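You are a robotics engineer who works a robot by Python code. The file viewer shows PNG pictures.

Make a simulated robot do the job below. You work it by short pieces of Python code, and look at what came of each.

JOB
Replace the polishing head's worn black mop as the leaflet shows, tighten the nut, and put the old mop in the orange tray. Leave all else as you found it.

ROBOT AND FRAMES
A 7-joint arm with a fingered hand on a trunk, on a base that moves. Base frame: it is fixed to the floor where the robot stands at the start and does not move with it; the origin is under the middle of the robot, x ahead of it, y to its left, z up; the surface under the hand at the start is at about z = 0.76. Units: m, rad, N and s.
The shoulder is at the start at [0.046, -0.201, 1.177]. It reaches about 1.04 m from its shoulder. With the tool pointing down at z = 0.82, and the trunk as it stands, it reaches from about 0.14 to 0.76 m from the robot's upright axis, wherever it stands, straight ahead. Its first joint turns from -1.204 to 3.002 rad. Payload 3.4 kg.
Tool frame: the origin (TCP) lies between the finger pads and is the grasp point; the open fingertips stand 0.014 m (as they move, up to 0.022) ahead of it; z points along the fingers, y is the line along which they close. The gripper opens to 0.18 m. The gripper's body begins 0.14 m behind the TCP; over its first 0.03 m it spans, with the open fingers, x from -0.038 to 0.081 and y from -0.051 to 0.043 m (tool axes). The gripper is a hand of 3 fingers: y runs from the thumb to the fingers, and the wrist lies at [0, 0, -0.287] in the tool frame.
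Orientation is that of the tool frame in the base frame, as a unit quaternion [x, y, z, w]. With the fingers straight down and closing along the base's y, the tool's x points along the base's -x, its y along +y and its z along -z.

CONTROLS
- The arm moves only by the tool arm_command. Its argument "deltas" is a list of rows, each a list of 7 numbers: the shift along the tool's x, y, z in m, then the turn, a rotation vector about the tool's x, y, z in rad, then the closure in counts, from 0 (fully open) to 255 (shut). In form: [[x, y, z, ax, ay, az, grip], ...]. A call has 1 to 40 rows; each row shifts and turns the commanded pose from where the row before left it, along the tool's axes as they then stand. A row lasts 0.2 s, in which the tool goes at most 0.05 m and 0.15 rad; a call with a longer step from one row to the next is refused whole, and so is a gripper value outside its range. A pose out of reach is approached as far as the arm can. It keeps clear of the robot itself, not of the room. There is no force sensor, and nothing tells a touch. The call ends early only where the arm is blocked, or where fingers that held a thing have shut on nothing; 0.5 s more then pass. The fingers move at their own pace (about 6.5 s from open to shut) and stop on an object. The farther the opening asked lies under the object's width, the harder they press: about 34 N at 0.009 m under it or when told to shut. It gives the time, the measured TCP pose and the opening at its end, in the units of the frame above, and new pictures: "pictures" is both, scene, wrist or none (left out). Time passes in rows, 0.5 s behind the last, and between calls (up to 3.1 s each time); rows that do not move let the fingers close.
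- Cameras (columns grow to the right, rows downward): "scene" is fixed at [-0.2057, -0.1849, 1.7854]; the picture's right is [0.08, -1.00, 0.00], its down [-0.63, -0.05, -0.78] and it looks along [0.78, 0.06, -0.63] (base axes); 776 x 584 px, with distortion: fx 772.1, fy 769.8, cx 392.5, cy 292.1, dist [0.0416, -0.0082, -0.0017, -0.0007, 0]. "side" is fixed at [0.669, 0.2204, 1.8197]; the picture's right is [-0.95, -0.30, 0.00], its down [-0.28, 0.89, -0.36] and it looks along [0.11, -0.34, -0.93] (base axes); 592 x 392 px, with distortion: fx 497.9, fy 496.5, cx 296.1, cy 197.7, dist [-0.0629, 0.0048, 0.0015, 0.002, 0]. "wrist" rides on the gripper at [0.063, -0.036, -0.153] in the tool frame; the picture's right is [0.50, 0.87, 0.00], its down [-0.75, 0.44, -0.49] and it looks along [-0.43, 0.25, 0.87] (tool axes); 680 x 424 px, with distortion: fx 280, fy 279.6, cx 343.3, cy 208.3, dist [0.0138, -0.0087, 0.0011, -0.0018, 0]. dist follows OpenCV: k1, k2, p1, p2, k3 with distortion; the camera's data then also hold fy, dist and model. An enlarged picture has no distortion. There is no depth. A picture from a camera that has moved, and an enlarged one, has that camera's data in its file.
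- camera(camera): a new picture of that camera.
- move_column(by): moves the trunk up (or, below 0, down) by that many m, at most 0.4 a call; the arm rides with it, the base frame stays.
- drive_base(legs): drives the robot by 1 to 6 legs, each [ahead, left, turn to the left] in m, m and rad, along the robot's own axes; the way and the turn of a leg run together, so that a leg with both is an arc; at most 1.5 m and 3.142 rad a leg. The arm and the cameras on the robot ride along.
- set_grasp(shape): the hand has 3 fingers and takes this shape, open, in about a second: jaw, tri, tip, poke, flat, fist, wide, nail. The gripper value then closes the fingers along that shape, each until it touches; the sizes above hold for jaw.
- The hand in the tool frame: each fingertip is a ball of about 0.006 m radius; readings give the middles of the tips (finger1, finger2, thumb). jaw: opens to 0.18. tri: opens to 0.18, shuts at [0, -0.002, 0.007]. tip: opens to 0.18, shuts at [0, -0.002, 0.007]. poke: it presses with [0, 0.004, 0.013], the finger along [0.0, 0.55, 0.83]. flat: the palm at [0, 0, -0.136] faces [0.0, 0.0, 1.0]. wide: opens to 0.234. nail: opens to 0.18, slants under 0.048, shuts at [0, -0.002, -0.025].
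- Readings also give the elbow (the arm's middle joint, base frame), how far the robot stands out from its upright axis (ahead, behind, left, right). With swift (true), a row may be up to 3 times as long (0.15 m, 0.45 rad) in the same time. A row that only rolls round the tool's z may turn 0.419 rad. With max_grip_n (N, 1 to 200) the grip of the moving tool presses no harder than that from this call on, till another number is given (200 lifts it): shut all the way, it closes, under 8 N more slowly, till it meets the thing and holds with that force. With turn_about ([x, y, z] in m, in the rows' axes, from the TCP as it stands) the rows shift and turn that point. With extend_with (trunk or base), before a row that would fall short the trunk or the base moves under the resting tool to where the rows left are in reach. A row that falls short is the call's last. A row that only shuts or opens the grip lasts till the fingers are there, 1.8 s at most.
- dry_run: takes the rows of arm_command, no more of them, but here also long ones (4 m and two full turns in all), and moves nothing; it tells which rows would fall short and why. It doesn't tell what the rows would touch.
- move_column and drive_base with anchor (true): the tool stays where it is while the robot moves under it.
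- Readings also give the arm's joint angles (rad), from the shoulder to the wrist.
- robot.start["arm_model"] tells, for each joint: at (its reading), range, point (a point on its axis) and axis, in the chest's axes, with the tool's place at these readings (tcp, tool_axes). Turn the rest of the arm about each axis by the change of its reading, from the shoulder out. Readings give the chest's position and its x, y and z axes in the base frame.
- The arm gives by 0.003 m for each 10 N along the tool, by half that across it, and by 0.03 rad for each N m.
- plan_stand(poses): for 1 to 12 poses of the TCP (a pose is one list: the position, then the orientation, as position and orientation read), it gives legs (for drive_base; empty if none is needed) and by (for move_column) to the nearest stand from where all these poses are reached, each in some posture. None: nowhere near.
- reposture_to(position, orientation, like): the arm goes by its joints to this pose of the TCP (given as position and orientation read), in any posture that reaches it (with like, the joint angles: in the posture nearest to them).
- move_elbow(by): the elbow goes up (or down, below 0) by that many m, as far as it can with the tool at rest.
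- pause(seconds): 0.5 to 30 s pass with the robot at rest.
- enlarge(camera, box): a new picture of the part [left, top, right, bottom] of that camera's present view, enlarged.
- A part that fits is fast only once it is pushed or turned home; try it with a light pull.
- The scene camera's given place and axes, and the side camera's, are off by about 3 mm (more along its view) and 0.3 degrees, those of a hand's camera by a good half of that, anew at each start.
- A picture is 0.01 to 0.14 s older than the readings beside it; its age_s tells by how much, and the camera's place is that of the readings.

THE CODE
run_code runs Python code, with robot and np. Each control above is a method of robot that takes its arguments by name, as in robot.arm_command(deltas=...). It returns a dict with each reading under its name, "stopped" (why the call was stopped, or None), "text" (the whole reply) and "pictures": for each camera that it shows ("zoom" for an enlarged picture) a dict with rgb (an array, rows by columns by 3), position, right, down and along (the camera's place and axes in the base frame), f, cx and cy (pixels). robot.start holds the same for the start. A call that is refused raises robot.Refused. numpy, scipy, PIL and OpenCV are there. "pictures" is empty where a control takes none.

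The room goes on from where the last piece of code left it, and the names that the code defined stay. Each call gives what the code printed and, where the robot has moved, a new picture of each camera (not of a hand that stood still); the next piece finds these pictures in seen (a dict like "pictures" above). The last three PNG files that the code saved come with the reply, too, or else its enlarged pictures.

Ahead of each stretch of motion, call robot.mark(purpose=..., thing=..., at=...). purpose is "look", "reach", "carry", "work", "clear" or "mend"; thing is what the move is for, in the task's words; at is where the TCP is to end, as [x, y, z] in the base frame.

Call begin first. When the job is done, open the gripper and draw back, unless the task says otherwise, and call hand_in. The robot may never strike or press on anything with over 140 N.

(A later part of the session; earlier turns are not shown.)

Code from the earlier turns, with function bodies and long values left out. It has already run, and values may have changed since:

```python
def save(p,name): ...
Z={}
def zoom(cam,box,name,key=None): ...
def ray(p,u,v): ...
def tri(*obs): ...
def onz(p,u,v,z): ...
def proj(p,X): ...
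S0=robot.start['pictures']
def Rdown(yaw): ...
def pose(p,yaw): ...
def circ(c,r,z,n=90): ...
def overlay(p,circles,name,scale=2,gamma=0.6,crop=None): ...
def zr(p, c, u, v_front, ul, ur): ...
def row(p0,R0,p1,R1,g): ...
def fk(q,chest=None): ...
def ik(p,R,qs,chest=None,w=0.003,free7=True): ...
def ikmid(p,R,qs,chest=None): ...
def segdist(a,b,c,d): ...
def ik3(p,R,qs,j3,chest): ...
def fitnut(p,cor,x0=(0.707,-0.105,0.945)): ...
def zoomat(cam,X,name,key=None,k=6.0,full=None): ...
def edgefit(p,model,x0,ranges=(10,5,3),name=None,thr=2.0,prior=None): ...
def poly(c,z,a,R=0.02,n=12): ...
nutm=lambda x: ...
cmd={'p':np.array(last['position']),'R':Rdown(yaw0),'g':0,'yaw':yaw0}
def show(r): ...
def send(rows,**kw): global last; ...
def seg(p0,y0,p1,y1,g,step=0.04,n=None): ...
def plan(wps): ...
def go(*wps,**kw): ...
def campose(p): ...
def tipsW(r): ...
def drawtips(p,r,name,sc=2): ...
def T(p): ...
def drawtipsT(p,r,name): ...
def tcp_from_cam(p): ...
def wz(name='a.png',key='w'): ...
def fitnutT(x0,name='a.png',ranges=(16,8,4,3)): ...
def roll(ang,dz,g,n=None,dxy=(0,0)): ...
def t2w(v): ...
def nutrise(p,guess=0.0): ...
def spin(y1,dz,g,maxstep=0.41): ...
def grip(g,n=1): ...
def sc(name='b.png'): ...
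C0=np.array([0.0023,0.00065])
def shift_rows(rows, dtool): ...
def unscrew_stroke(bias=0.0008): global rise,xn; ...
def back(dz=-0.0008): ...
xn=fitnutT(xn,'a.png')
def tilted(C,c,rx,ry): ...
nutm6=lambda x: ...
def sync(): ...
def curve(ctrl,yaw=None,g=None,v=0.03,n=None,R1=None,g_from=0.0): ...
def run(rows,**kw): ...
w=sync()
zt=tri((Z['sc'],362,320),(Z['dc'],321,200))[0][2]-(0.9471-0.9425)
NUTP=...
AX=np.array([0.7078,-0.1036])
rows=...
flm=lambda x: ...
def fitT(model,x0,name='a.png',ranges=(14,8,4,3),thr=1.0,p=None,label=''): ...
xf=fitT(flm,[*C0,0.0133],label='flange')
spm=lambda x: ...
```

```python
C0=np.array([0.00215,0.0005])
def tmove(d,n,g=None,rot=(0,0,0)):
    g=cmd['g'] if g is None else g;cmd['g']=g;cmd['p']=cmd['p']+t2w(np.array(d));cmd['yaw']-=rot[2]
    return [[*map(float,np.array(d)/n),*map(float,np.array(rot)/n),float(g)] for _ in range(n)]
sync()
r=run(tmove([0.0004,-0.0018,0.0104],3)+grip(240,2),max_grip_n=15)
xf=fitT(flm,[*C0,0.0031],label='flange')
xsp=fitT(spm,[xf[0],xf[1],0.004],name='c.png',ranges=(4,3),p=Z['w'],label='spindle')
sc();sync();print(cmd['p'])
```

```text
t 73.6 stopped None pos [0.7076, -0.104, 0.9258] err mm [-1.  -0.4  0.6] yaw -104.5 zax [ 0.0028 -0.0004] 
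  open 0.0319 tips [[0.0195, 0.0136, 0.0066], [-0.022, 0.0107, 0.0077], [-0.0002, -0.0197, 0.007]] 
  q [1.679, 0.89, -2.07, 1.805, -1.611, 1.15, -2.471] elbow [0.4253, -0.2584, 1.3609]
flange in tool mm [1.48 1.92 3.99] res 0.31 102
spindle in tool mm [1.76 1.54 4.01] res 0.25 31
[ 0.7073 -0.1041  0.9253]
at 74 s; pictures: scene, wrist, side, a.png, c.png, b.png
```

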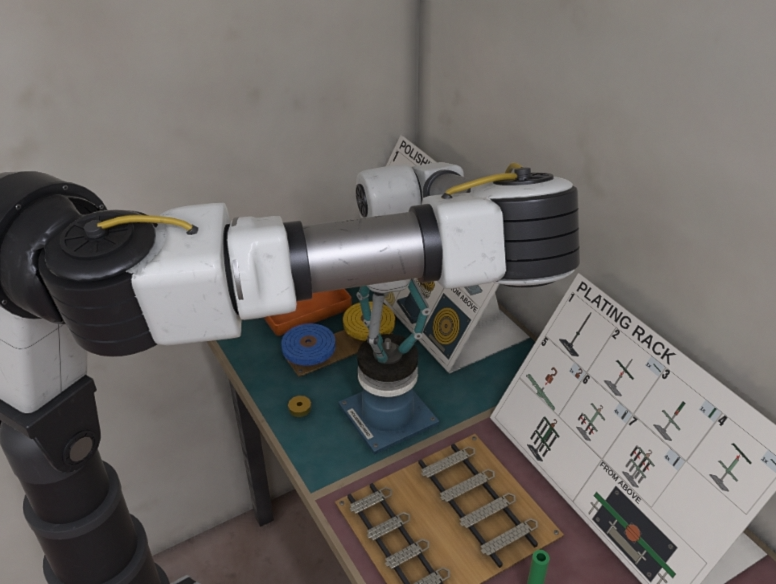

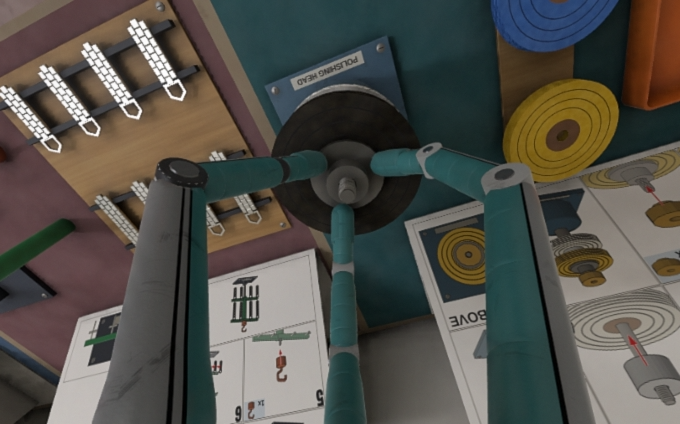

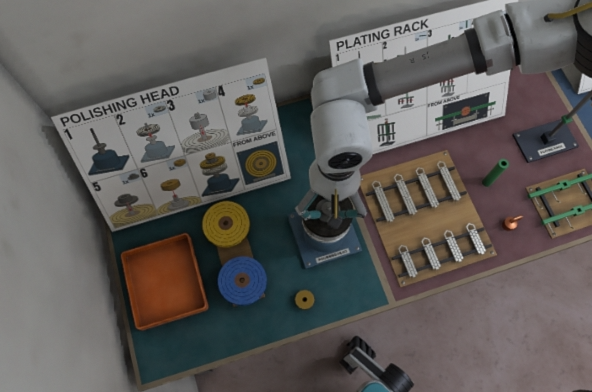

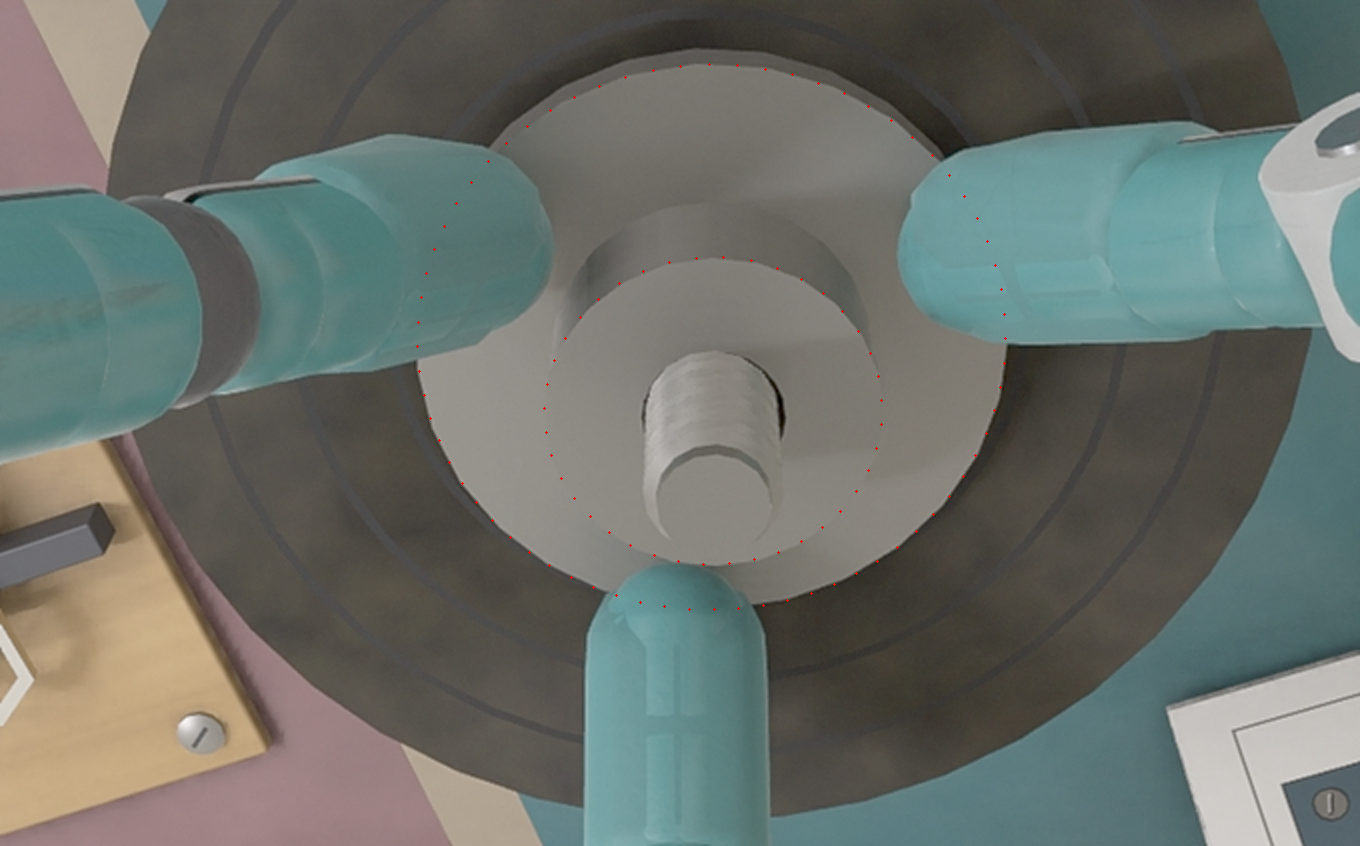

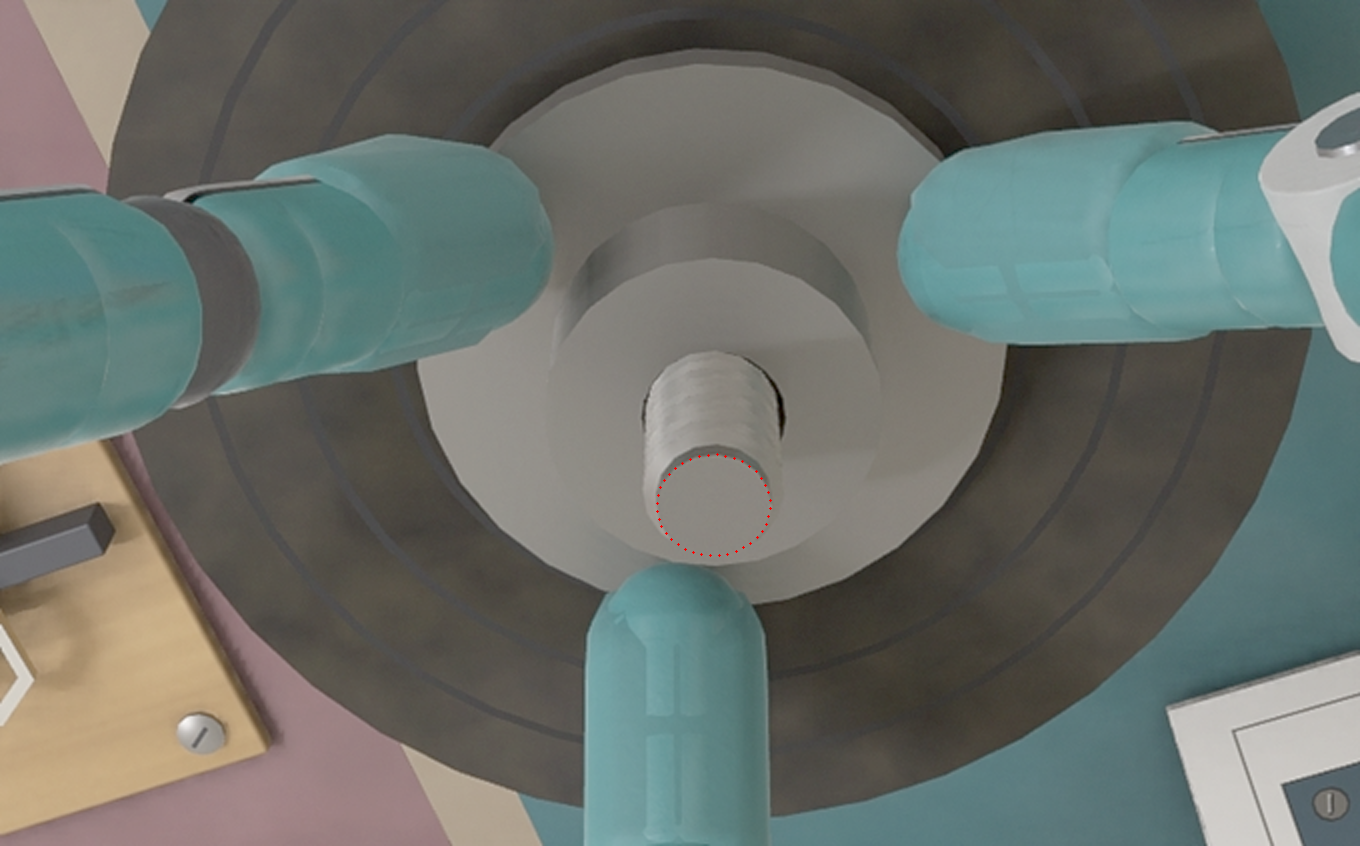

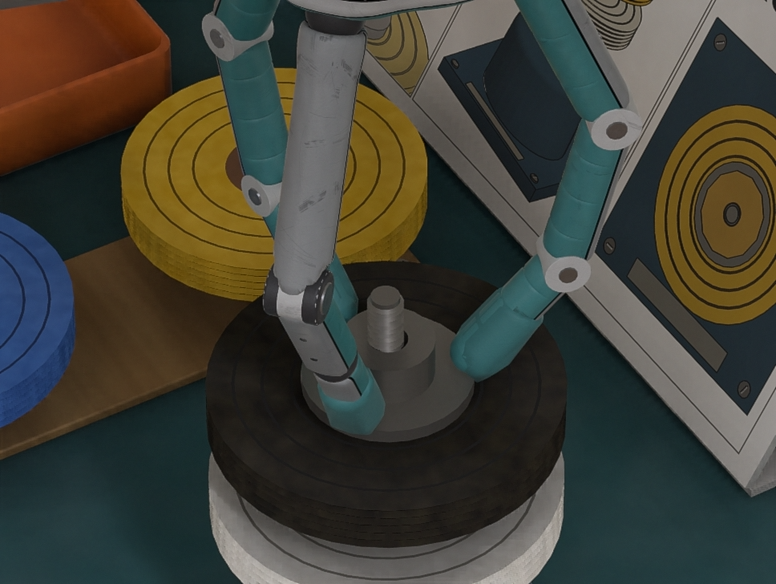

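```python
r=run(tmove([-0.0002,0.0005,-0.0017],1)+grip(240,2))
xf=fitT(flm,[*C0,0.005],label='flange')
xsp=fitT(spm,[xf[0],xf[1],0.004],name='c.png',ranges=(4,3),p=Z['w'],label='spindle')
import os;os.remove('c.png')
sc();sync();print(cmd['p'])
```

```text
t 74.4 stopped None pos [0.707, -0.1031, 0.9274] err mm [-0.8  1.3  0.4] yaw -104.7 zax [-0.0004 -0.0028] 
  open 0.032 tips [[0.0195, 0.0136, 0.0066], [-0.0224, 0.0099, 0.0079], [-0.0002, -0.0197, 0.007]] 
  q [1.681, 0.892, -2.07, 1.803, -1.607, 1.154, -2.471] elbow [0.4248, -0.2572, 1.3632]
flange in tool mm [1.47 1.91 4.03] res 0.49 95
spindle in tool mm [2.28 1.23 3.99] res 0.15 32
[ 0.7072 -0.1039  0.9275]
at 74 s; pictures: scene, wrist, side, a.png, b.png
```

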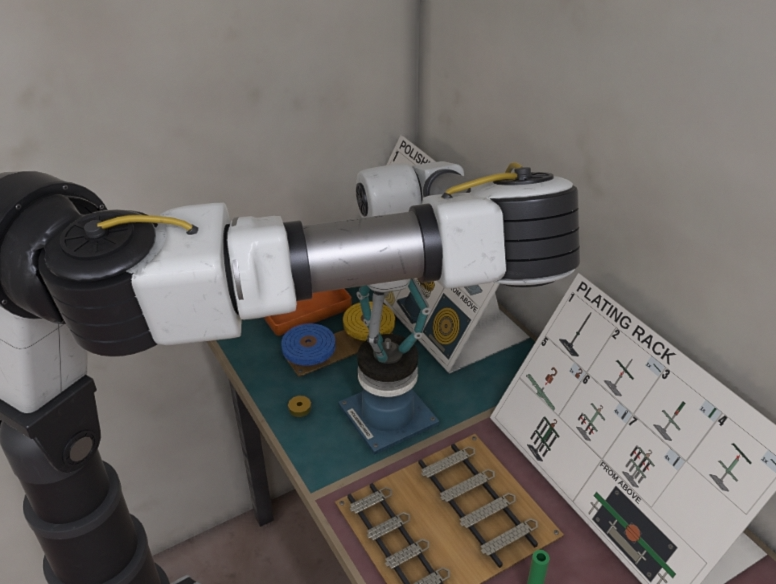

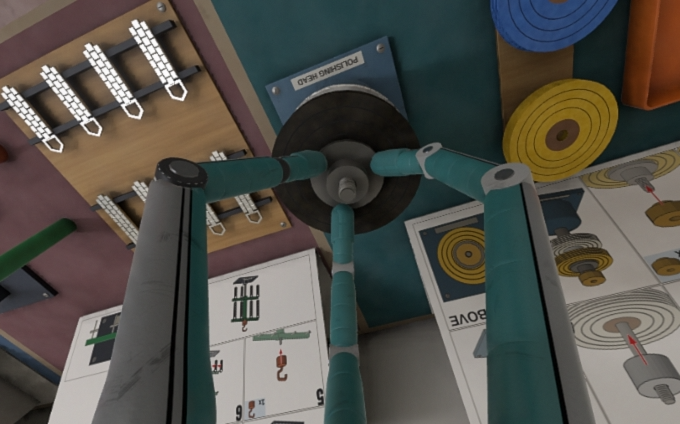

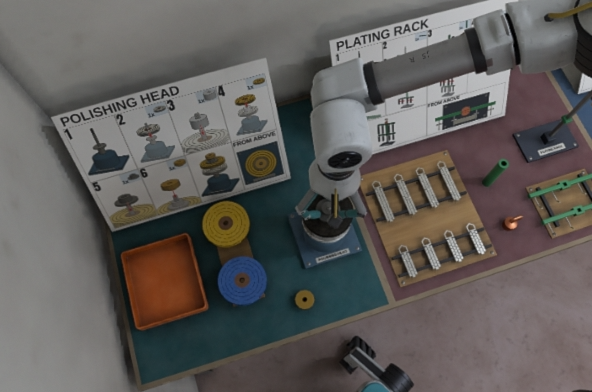

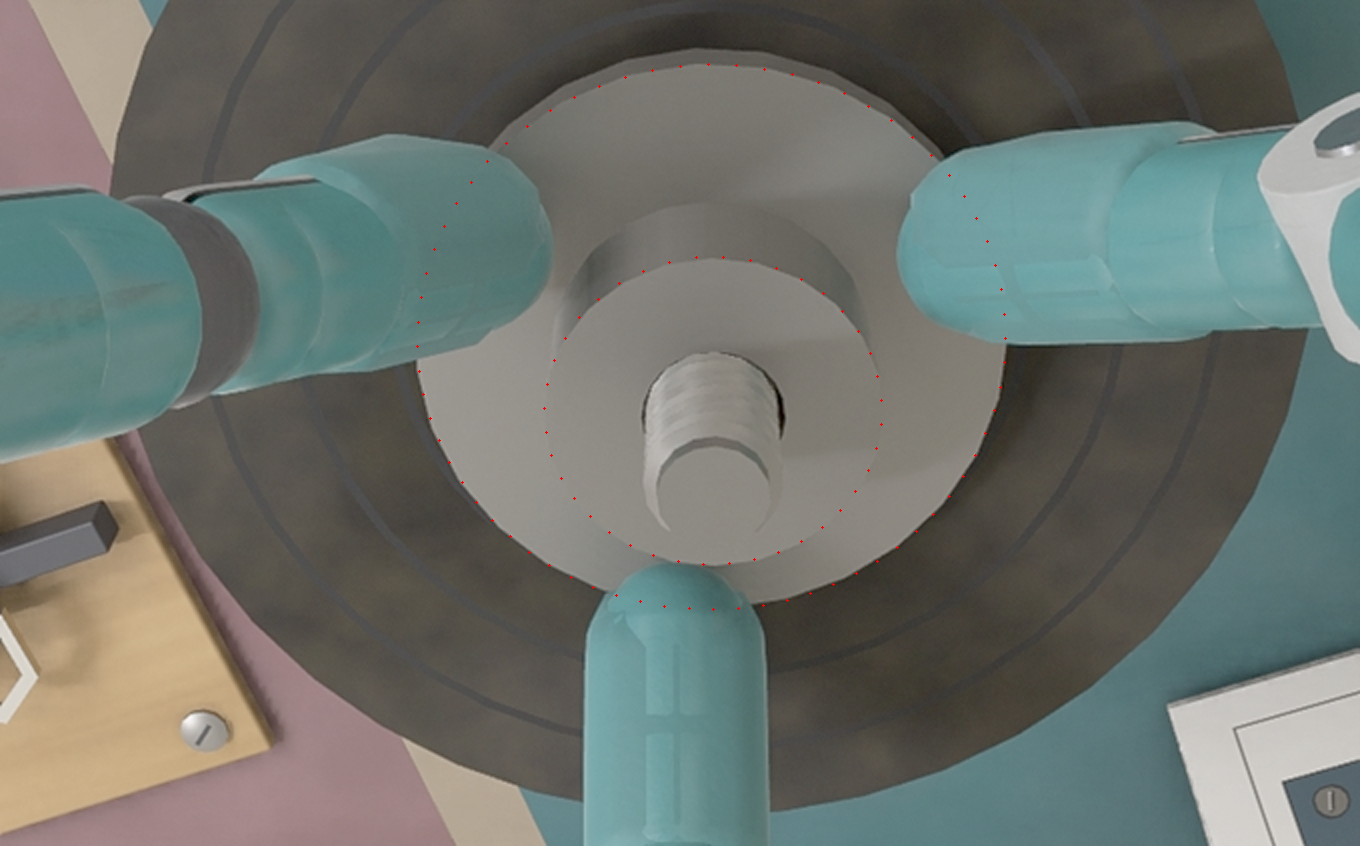

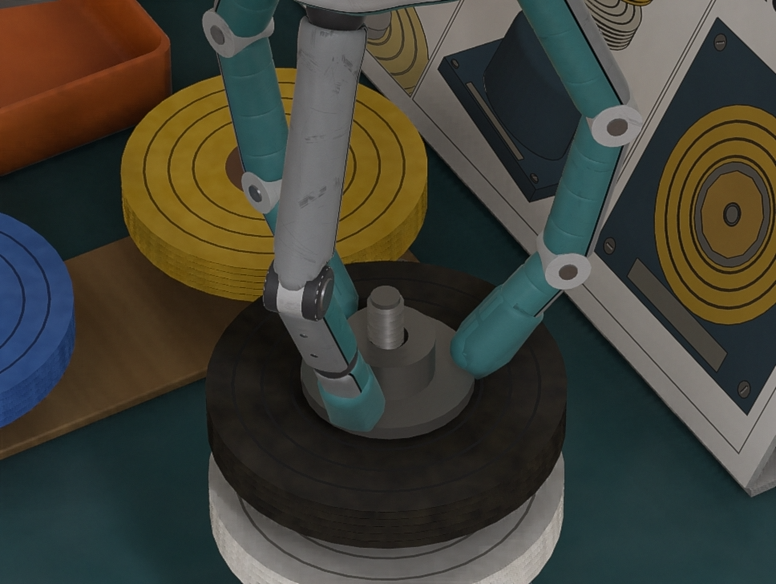

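```python
flm6=lambda x:[tilted(C,x[:3],x[3],x[4]) for C in flm(x)]
fitT(flm6,[*xf,0,0],label='flange6',ranges=(4,3))
robot.mark(purpose='carry',thing='flange',at=[0.7072,-0.1039,0.97])
r=run(tmove([0,0,-0.014],4))
xf=fitT(flm,xf,label='flange');fitT(flm6,[*xf,0,0],label='flange6',ranges=(4,3))
sc();p=zoom('side',[278,170,377,236],'c.png','d')
```

```text
flange6 in tool mm [ 1.5   1.92  3.7  10.82 11.22] res 0.25 97
t 75.6 stopped None pos [0.708, -0.1032, 0.9403] err mm [ 0.8  0.7 -1.2] yaw -104.7 zax [-0.0004 -0.0028] 
  open 0.032 tips [[0.0191, 0.0123, 0.0069], [-0.0224, 0.0099, 0.0079], [-0.0002, -0.0197, 0.007]] 
  q [1.702, 0.901, -2.058, 1.815, -1.593, 1.178, -2.475] elbow [0.4223, -0.2607, 1.3669]
flange in tool mm [3.01 0.79 1.26] res 0.72 85
flange6 in tool mm [  2.95   0.83   2.15 -10.3  -17.26] res 0.58 87
at 76 s; pictures: scene, wrist, side, a.png, b.png, c.png
```

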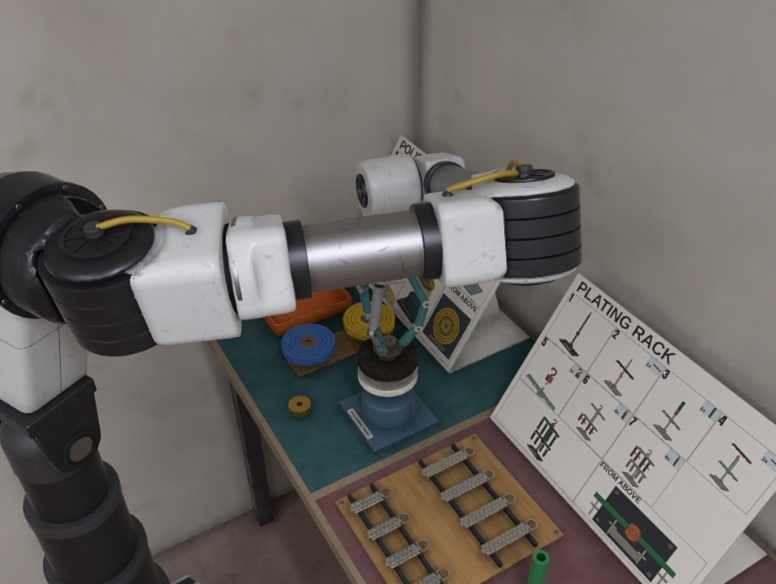

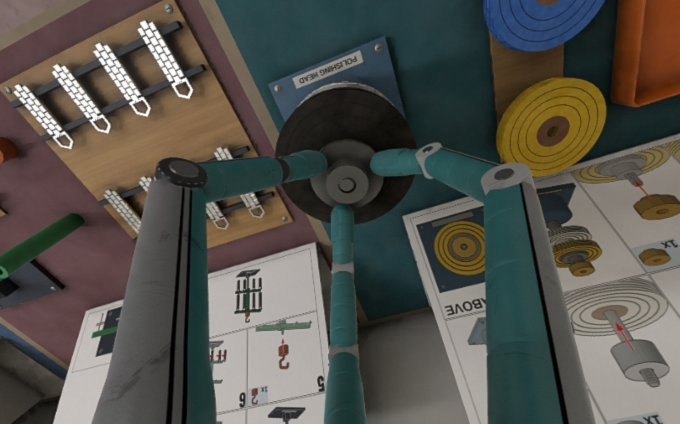

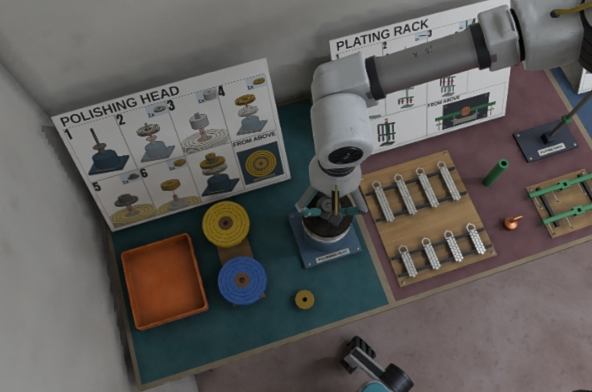

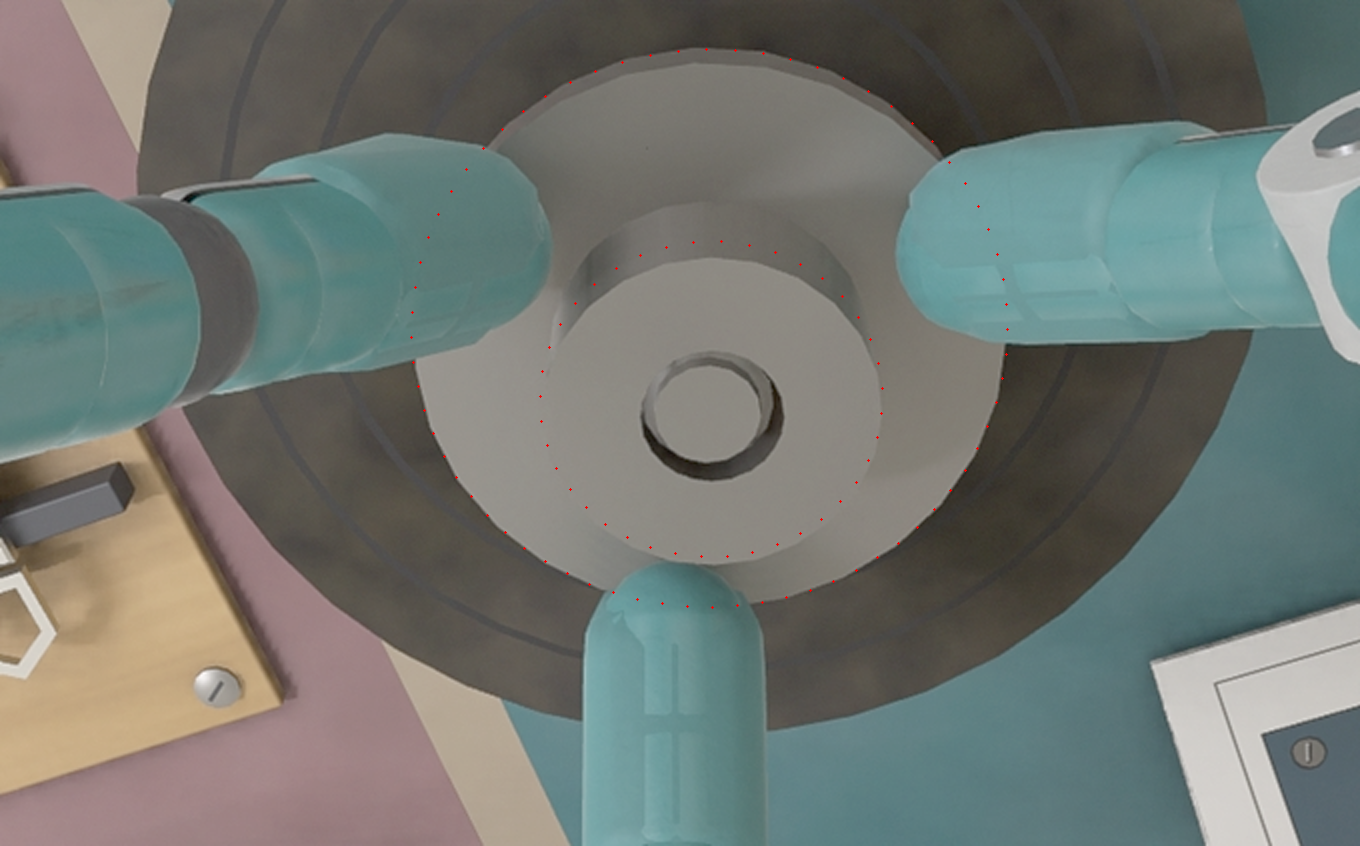

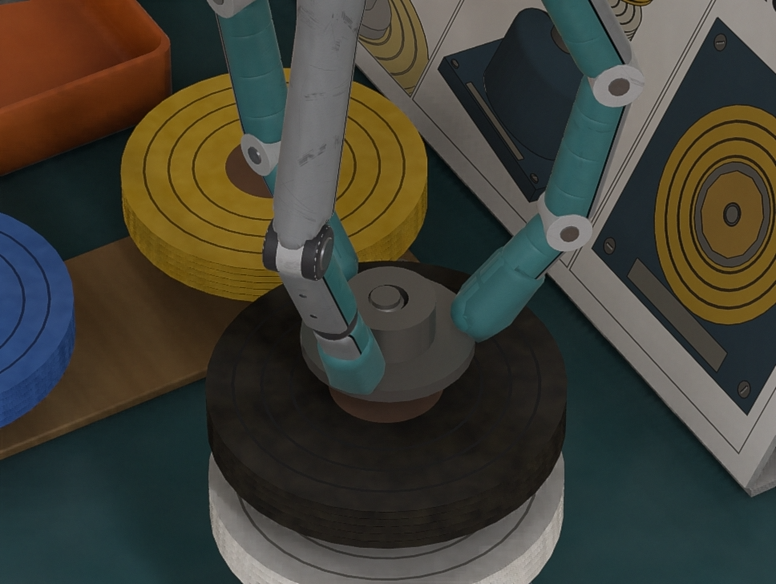

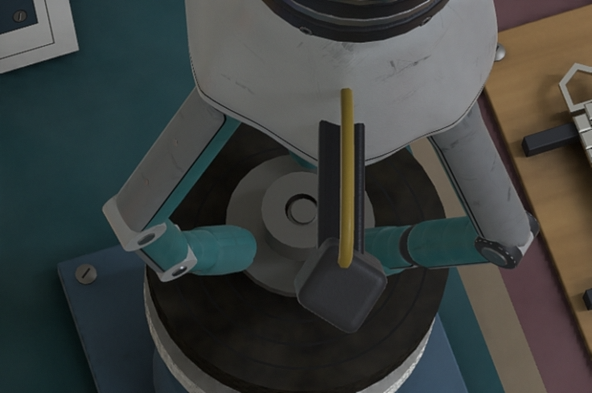

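```python
sync();ref=Z['w']['rgb'].copy()
flm=lambda x:[circ(x,0.024,x[2]+0.012,70),circ(x,0.013,x[2],40),circ(x,0.0055,x[2],40)]
xf=fitT(flm,[0.0015,0.0019,0.004],label='flange',ranges=(4,3,2))
robot.mark(purpose='carry',thing='flange: set it down on the mat',at=[0.633,0.014,0.779])
rows=tmove([0,0,-0.024],4)
P=cmd['p'].copy()
rows+=curve([P+[0,0,0.025],[0.67,-0.045,1.0],[0.633,0.014,1.0],[0.633,0.014,0.90],[0.633,0.014,0.79]],v=0.03)
rows+=curve([[0.633,0.014,0.779]],n=3)
r=run(rows)
xf=fitT(flm,xf,label='flange',ranges=(4,3,2))
p=zoomat('scene',[0.633,0.014,0.78],'b.png','s')
```

```text
flange in tool mm [1.45 1.82 3.95] res 0.26 130
t 80.2 stopped None pos [0.6325, 0.0142, 0.7806] err mm [-0.5  0.2  1.6] yaw -104.7 zax [-0.0032 -0.0024] 
  open 0.0322 tips [[0.0191, 0.0145, 0.0067], [-0.0224, 0.0099, 0.0079], [-0.0002, -0.0197, 0.007]] 
  q [1.407, 0.698, -2.169, 1.923, -2.0, 0.981, -1.976] elbow [0.4865, -0.2291, 1.2775]
flange in tool mm [1.41 2.16 3.82] res 0.45 129
at 80 s; pictures: scene, wrist, side, a.png, b.png
```

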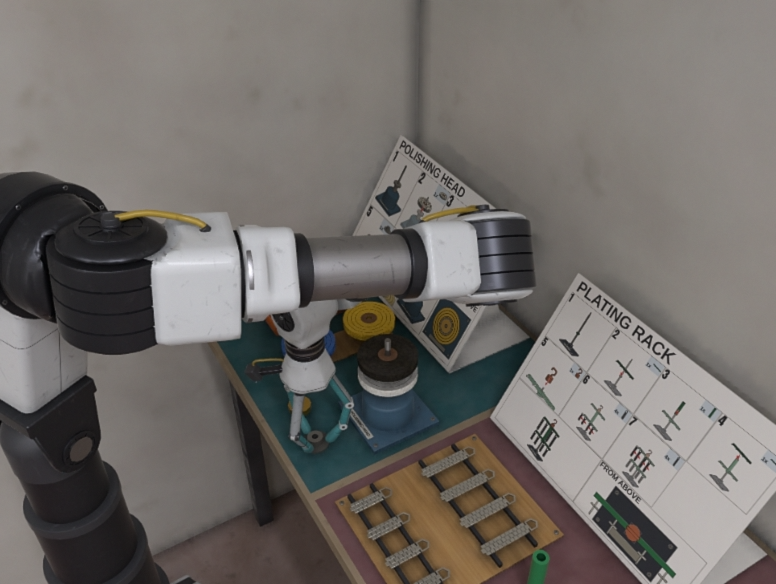

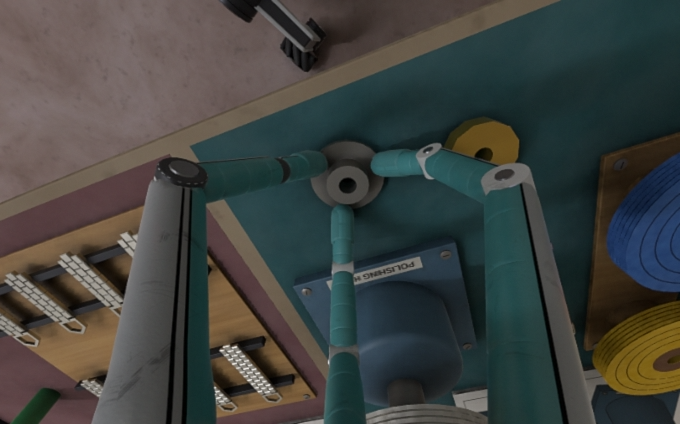

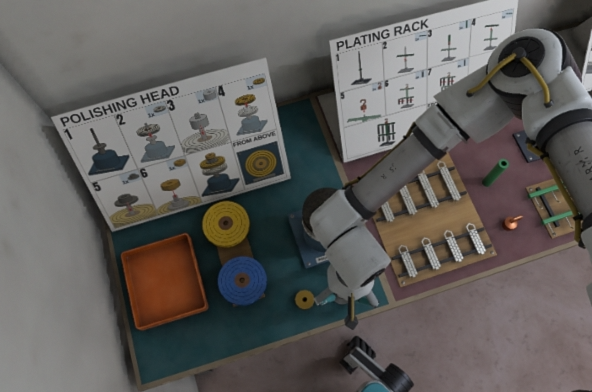

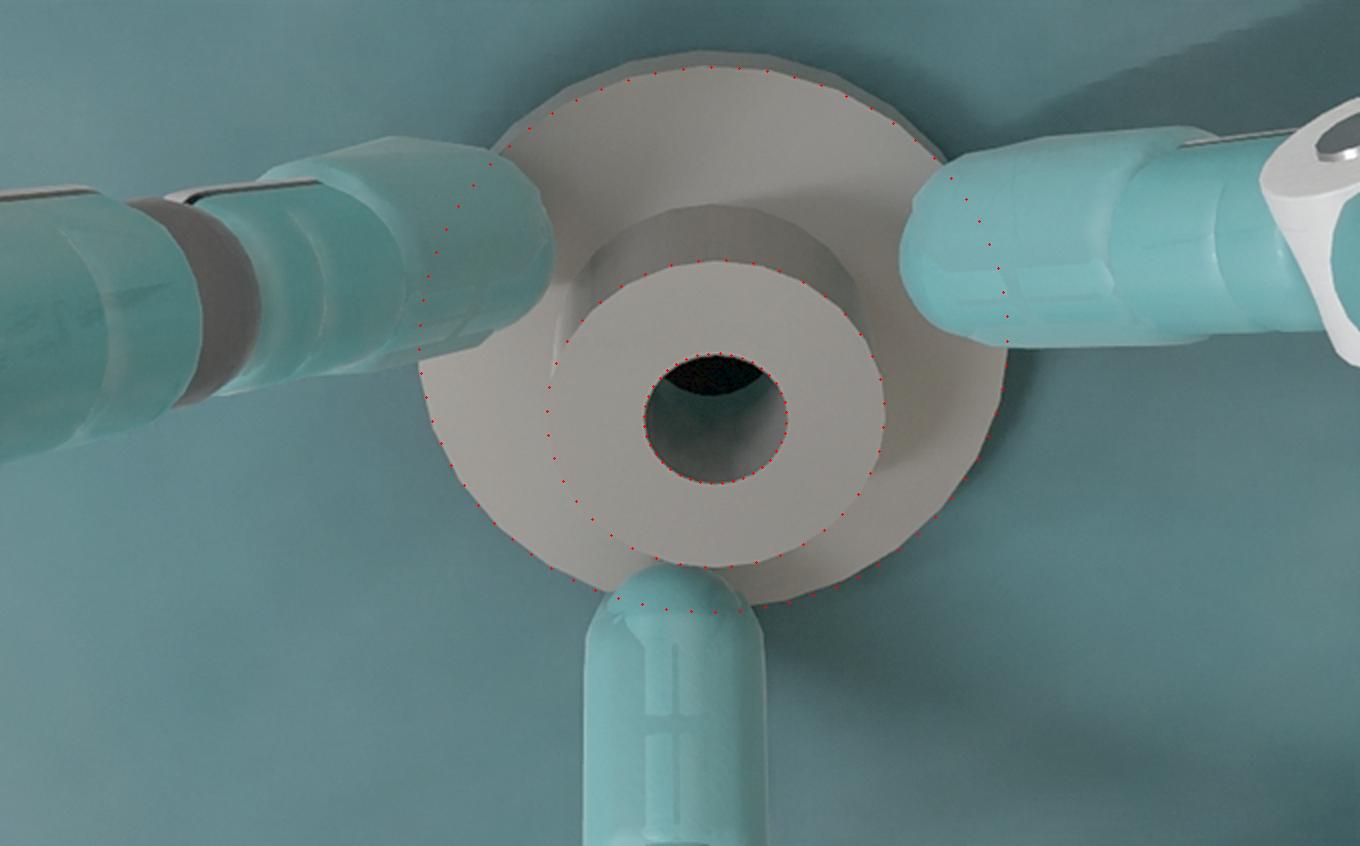

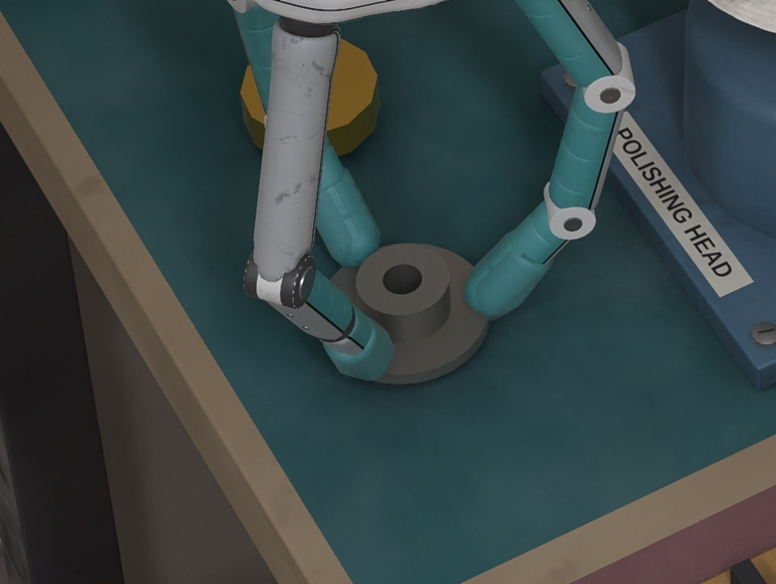

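```python
robot.mark(purpose='clear',thing='flange',at=[0.633,0.014,0.779])
r=run(grip(188))
xF=fitT(flm,xf,label='flange',ranges=(6,3,2),name='c.png');sync();FLP=cmd['p'].copy();FLYAW=cmd['yaw'];print(FLP)
robot.mark(purpose='reach',thing='worn black mop',at=[AX[0],AX[1],0.909])
rows=curve([[0.633,0.014,0.93],[0.635,0.012,1.03],[*AX,1.03],[*AX,0.975]],yaw=np.radians(245),g=82,g_from=0.25,v=0.032)
rows+=curve([[*AX,0.932]],n=6)
print(len(rows));r=run(rows)
def wzm(name='a.png',key='w'): return zoom('wrist',[216,95,476,257],name,key)
mopm=lambda x:[circ(x,0.0499,x[2],120),circ(x,0.016,x[2],50)]
xm=fitT(mopm,[*C0,0.026],p=wzm(),label='black')
sc();
```

```text
t 81.1 stopped None pos [0.6322, 0.0146, 0.7801] err mm [-0.8  0.6  1.1] yaw -104.7 zax [-0.0004 -0.0028] 
  open 0.0468 tips [[0.026, 0.015, 0.0073], [-0.0259, 0.0146, 0.0086], [0.0001, -0.0293, 0.0068]] 
  q [1.405, 0.698, -2.169, 1.923, -2.004, 0.981, -1.974] elbow [0.4865, -0.2291, 1.2775]
flange in tool mm [0.78 1.76 4.49] res 0.82 44
[0.6324 0.0142 0.7793]
20
t 85.6 stopped None pos [0.709, -0.1039, 0.9327] err mm [ 1.2 -0.3  0.7] yaw -115.5 zax [-0.0043  0.0068] 
  open 0.1229 tips [[0.0575, 0.0322, 0.0081], [-0.0571, 0.0332, 0.0073], [0.0004, -0.0667, 0.0085]] 
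  q [1.688, 0.894, -2.059, 1.799, -1.59, 1.169, -2.297] elbow [0.4213, -0.2584, 1.3634]
black in tool mm [ 1.91 -0.18 25.69] res 0.25 141
at 86 s; pictures: scene, wrist, side, c.png, a.png, b.png
```

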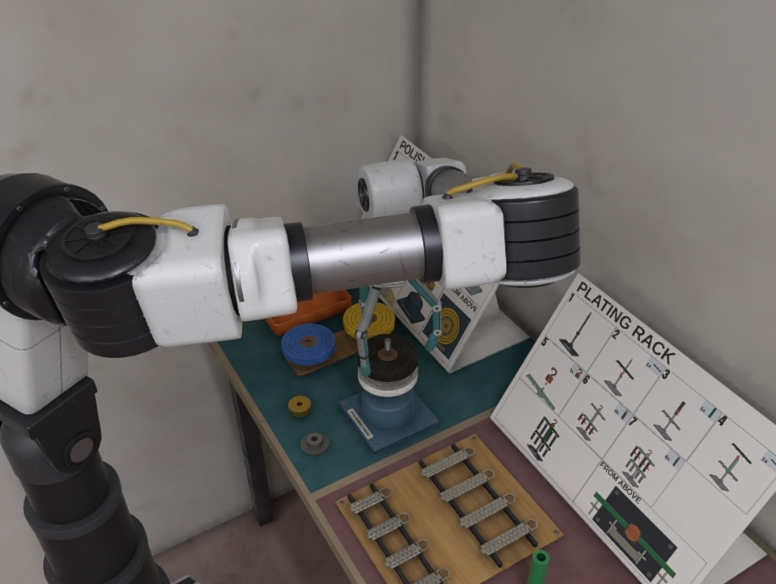

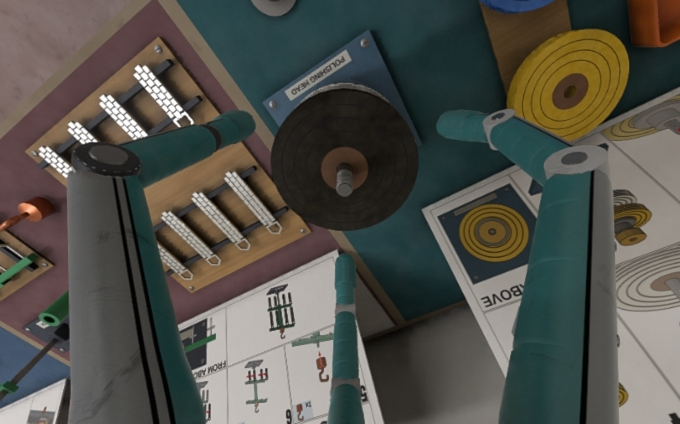

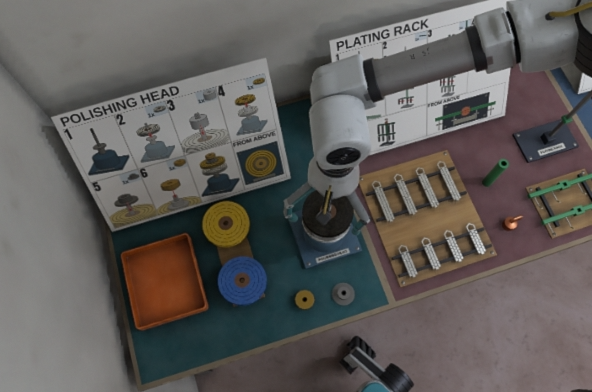

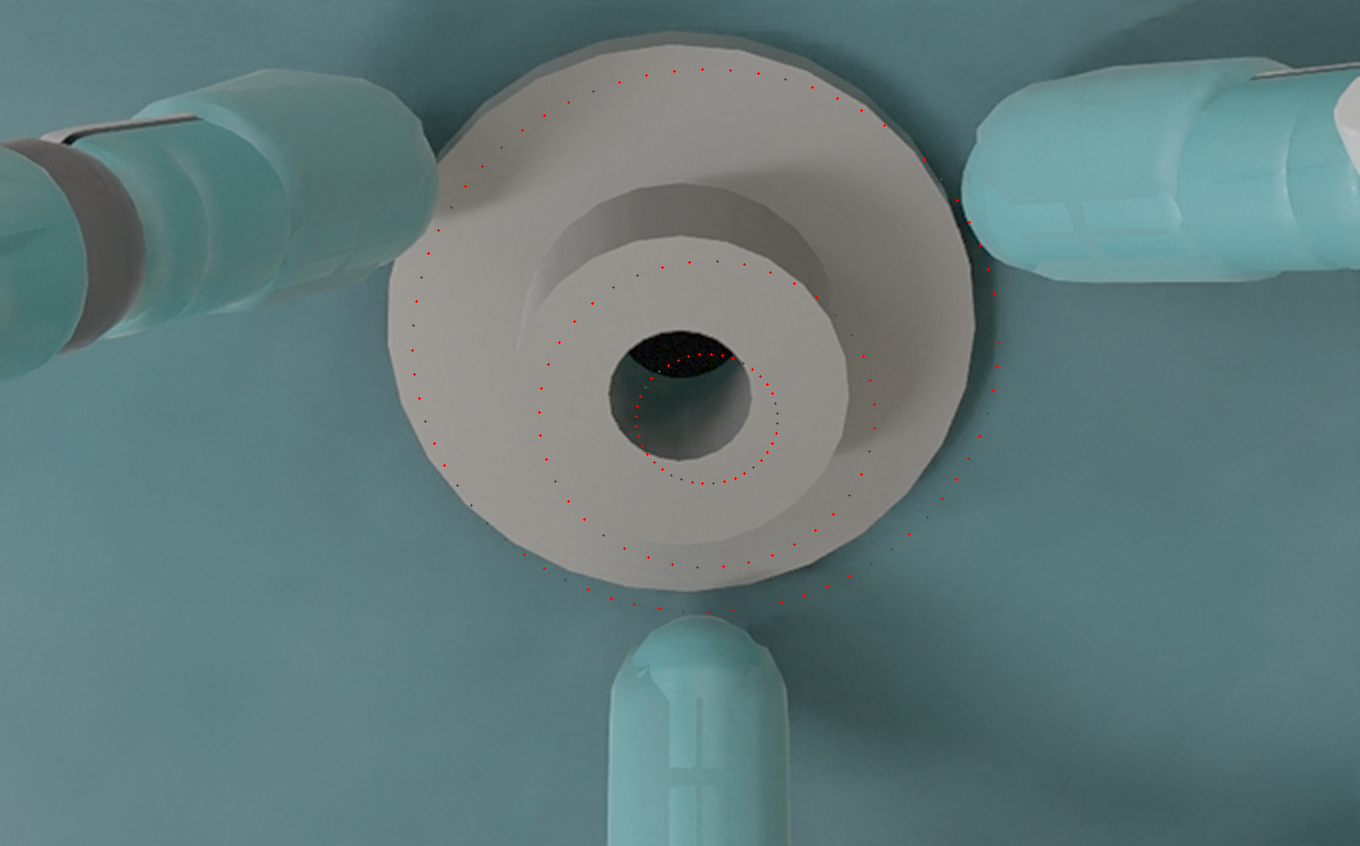

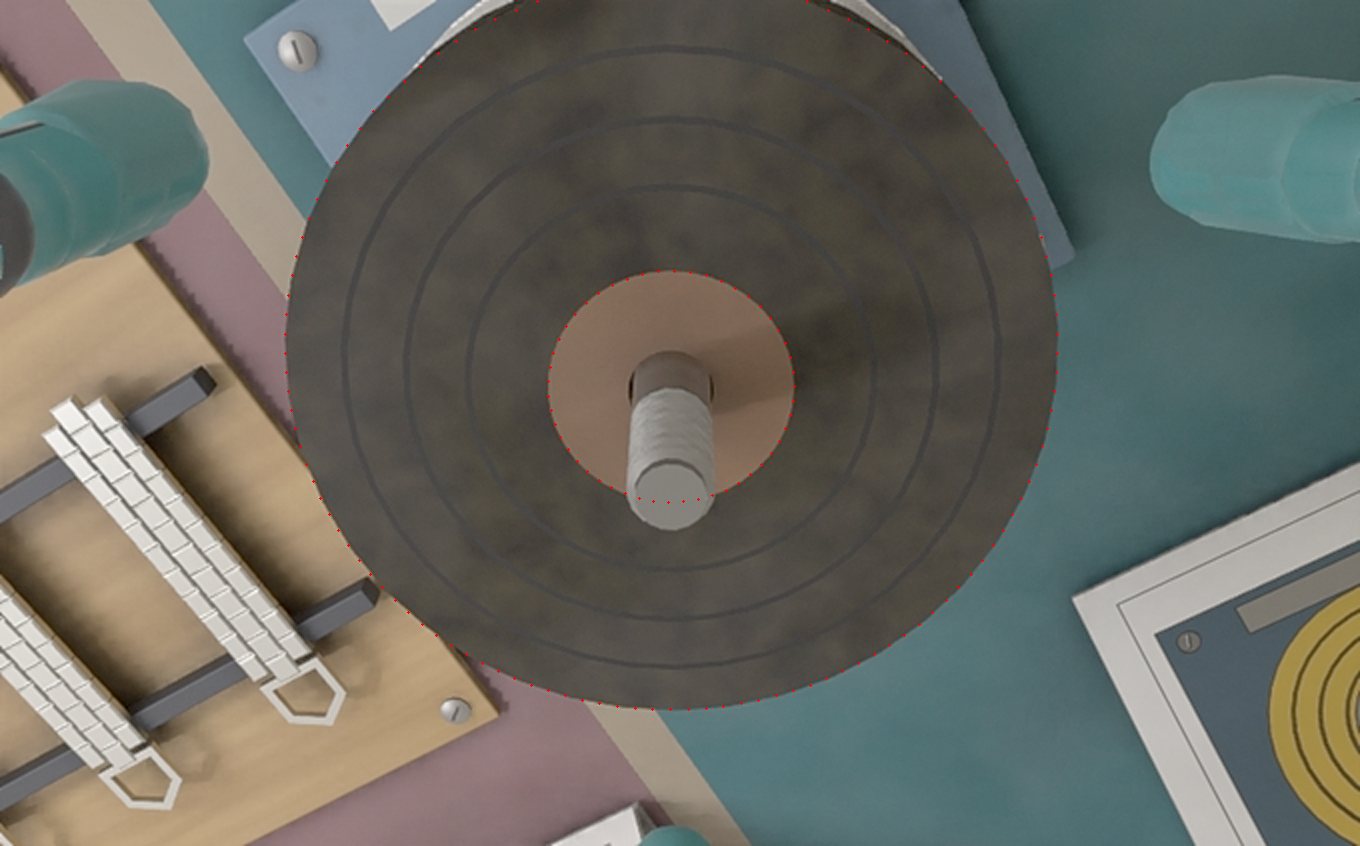

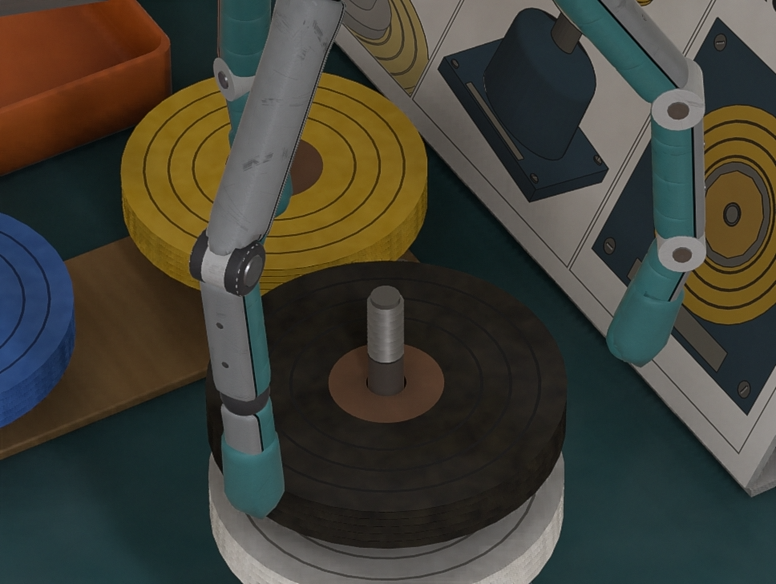

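```python
mopm6=lambda x:[tilted(C,x[:3],x[3],x[4]) for C in mopm(x)]
x6=fitT(mopm6,[*xm,0,0],p=Z['w'],label='black6',ranges=(3,2),name=None)
sync();print(cmd['p'],cmd['R'].apply([0,0,1]),'vertical in tool',cmd['R'].inv().apply([0,0,-1]))
tgt=cmd['p']+cmd['R'].apply([xm[0]-C0[0],xm[1]-C0[1],xm[2]-0.0035]);print(tgt)
r=run(curve([tgt],n=4)+grip(140,2),max_grip_n=15)
xm=fitT(mopm,[*C0,0.0035],p=wzm(),label='black');x6=fitT(mopm6,[*xm,0,0],p=Z['w'],label='black6',ranges=(3,2),name=None)
sc();sync();print(cmd['p'],cmd['R'].apply([0,0,1]))
p=zoom('side',[108,222,222,340],'c.png','dT')
```

```text
black6 in tool mm [ 1.88 -0.23 25.79 -7.33  1.52] res 0.04 143
[ 0.7089 -0.1046  0.9323] [-0.004   0.0061 -1.    ] vertical in tool [-0.0038  0.0063  1.    ]
[ 0.7081 -0.1044  0.9101]
t 88.0 stopped None pos [0.7078, -0.1041, 0.9102] err mm [-0.3  0.3  0.1] yaw -115.4 zax [ 0.0066 -0.0029] 
  open 0.0918 tips [[0.0448, 0.0273, 0.0076], [-0.0474, 0.0271, 0.0069], [0.0001, -0.0511, 0.0071]] 
  q [1.649, 0.885, -2.068, 1.792, -1.632, 1.129, -2.278] elbow [0.4283, -0.2581, 1.3498]
black in tool mm [1.85 1.68 3.11] res 0.29 152
black6 in tool mm [ 1.91  1.76  2.94 11.08  0.92] res 0.24 151
[ 0.7079 -0.1039  0.9102] [ 0.0055 -0.0019 -1.    ]
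at 88 s; pictures: scene, wrist, side, a.png, b.png, c.png
```

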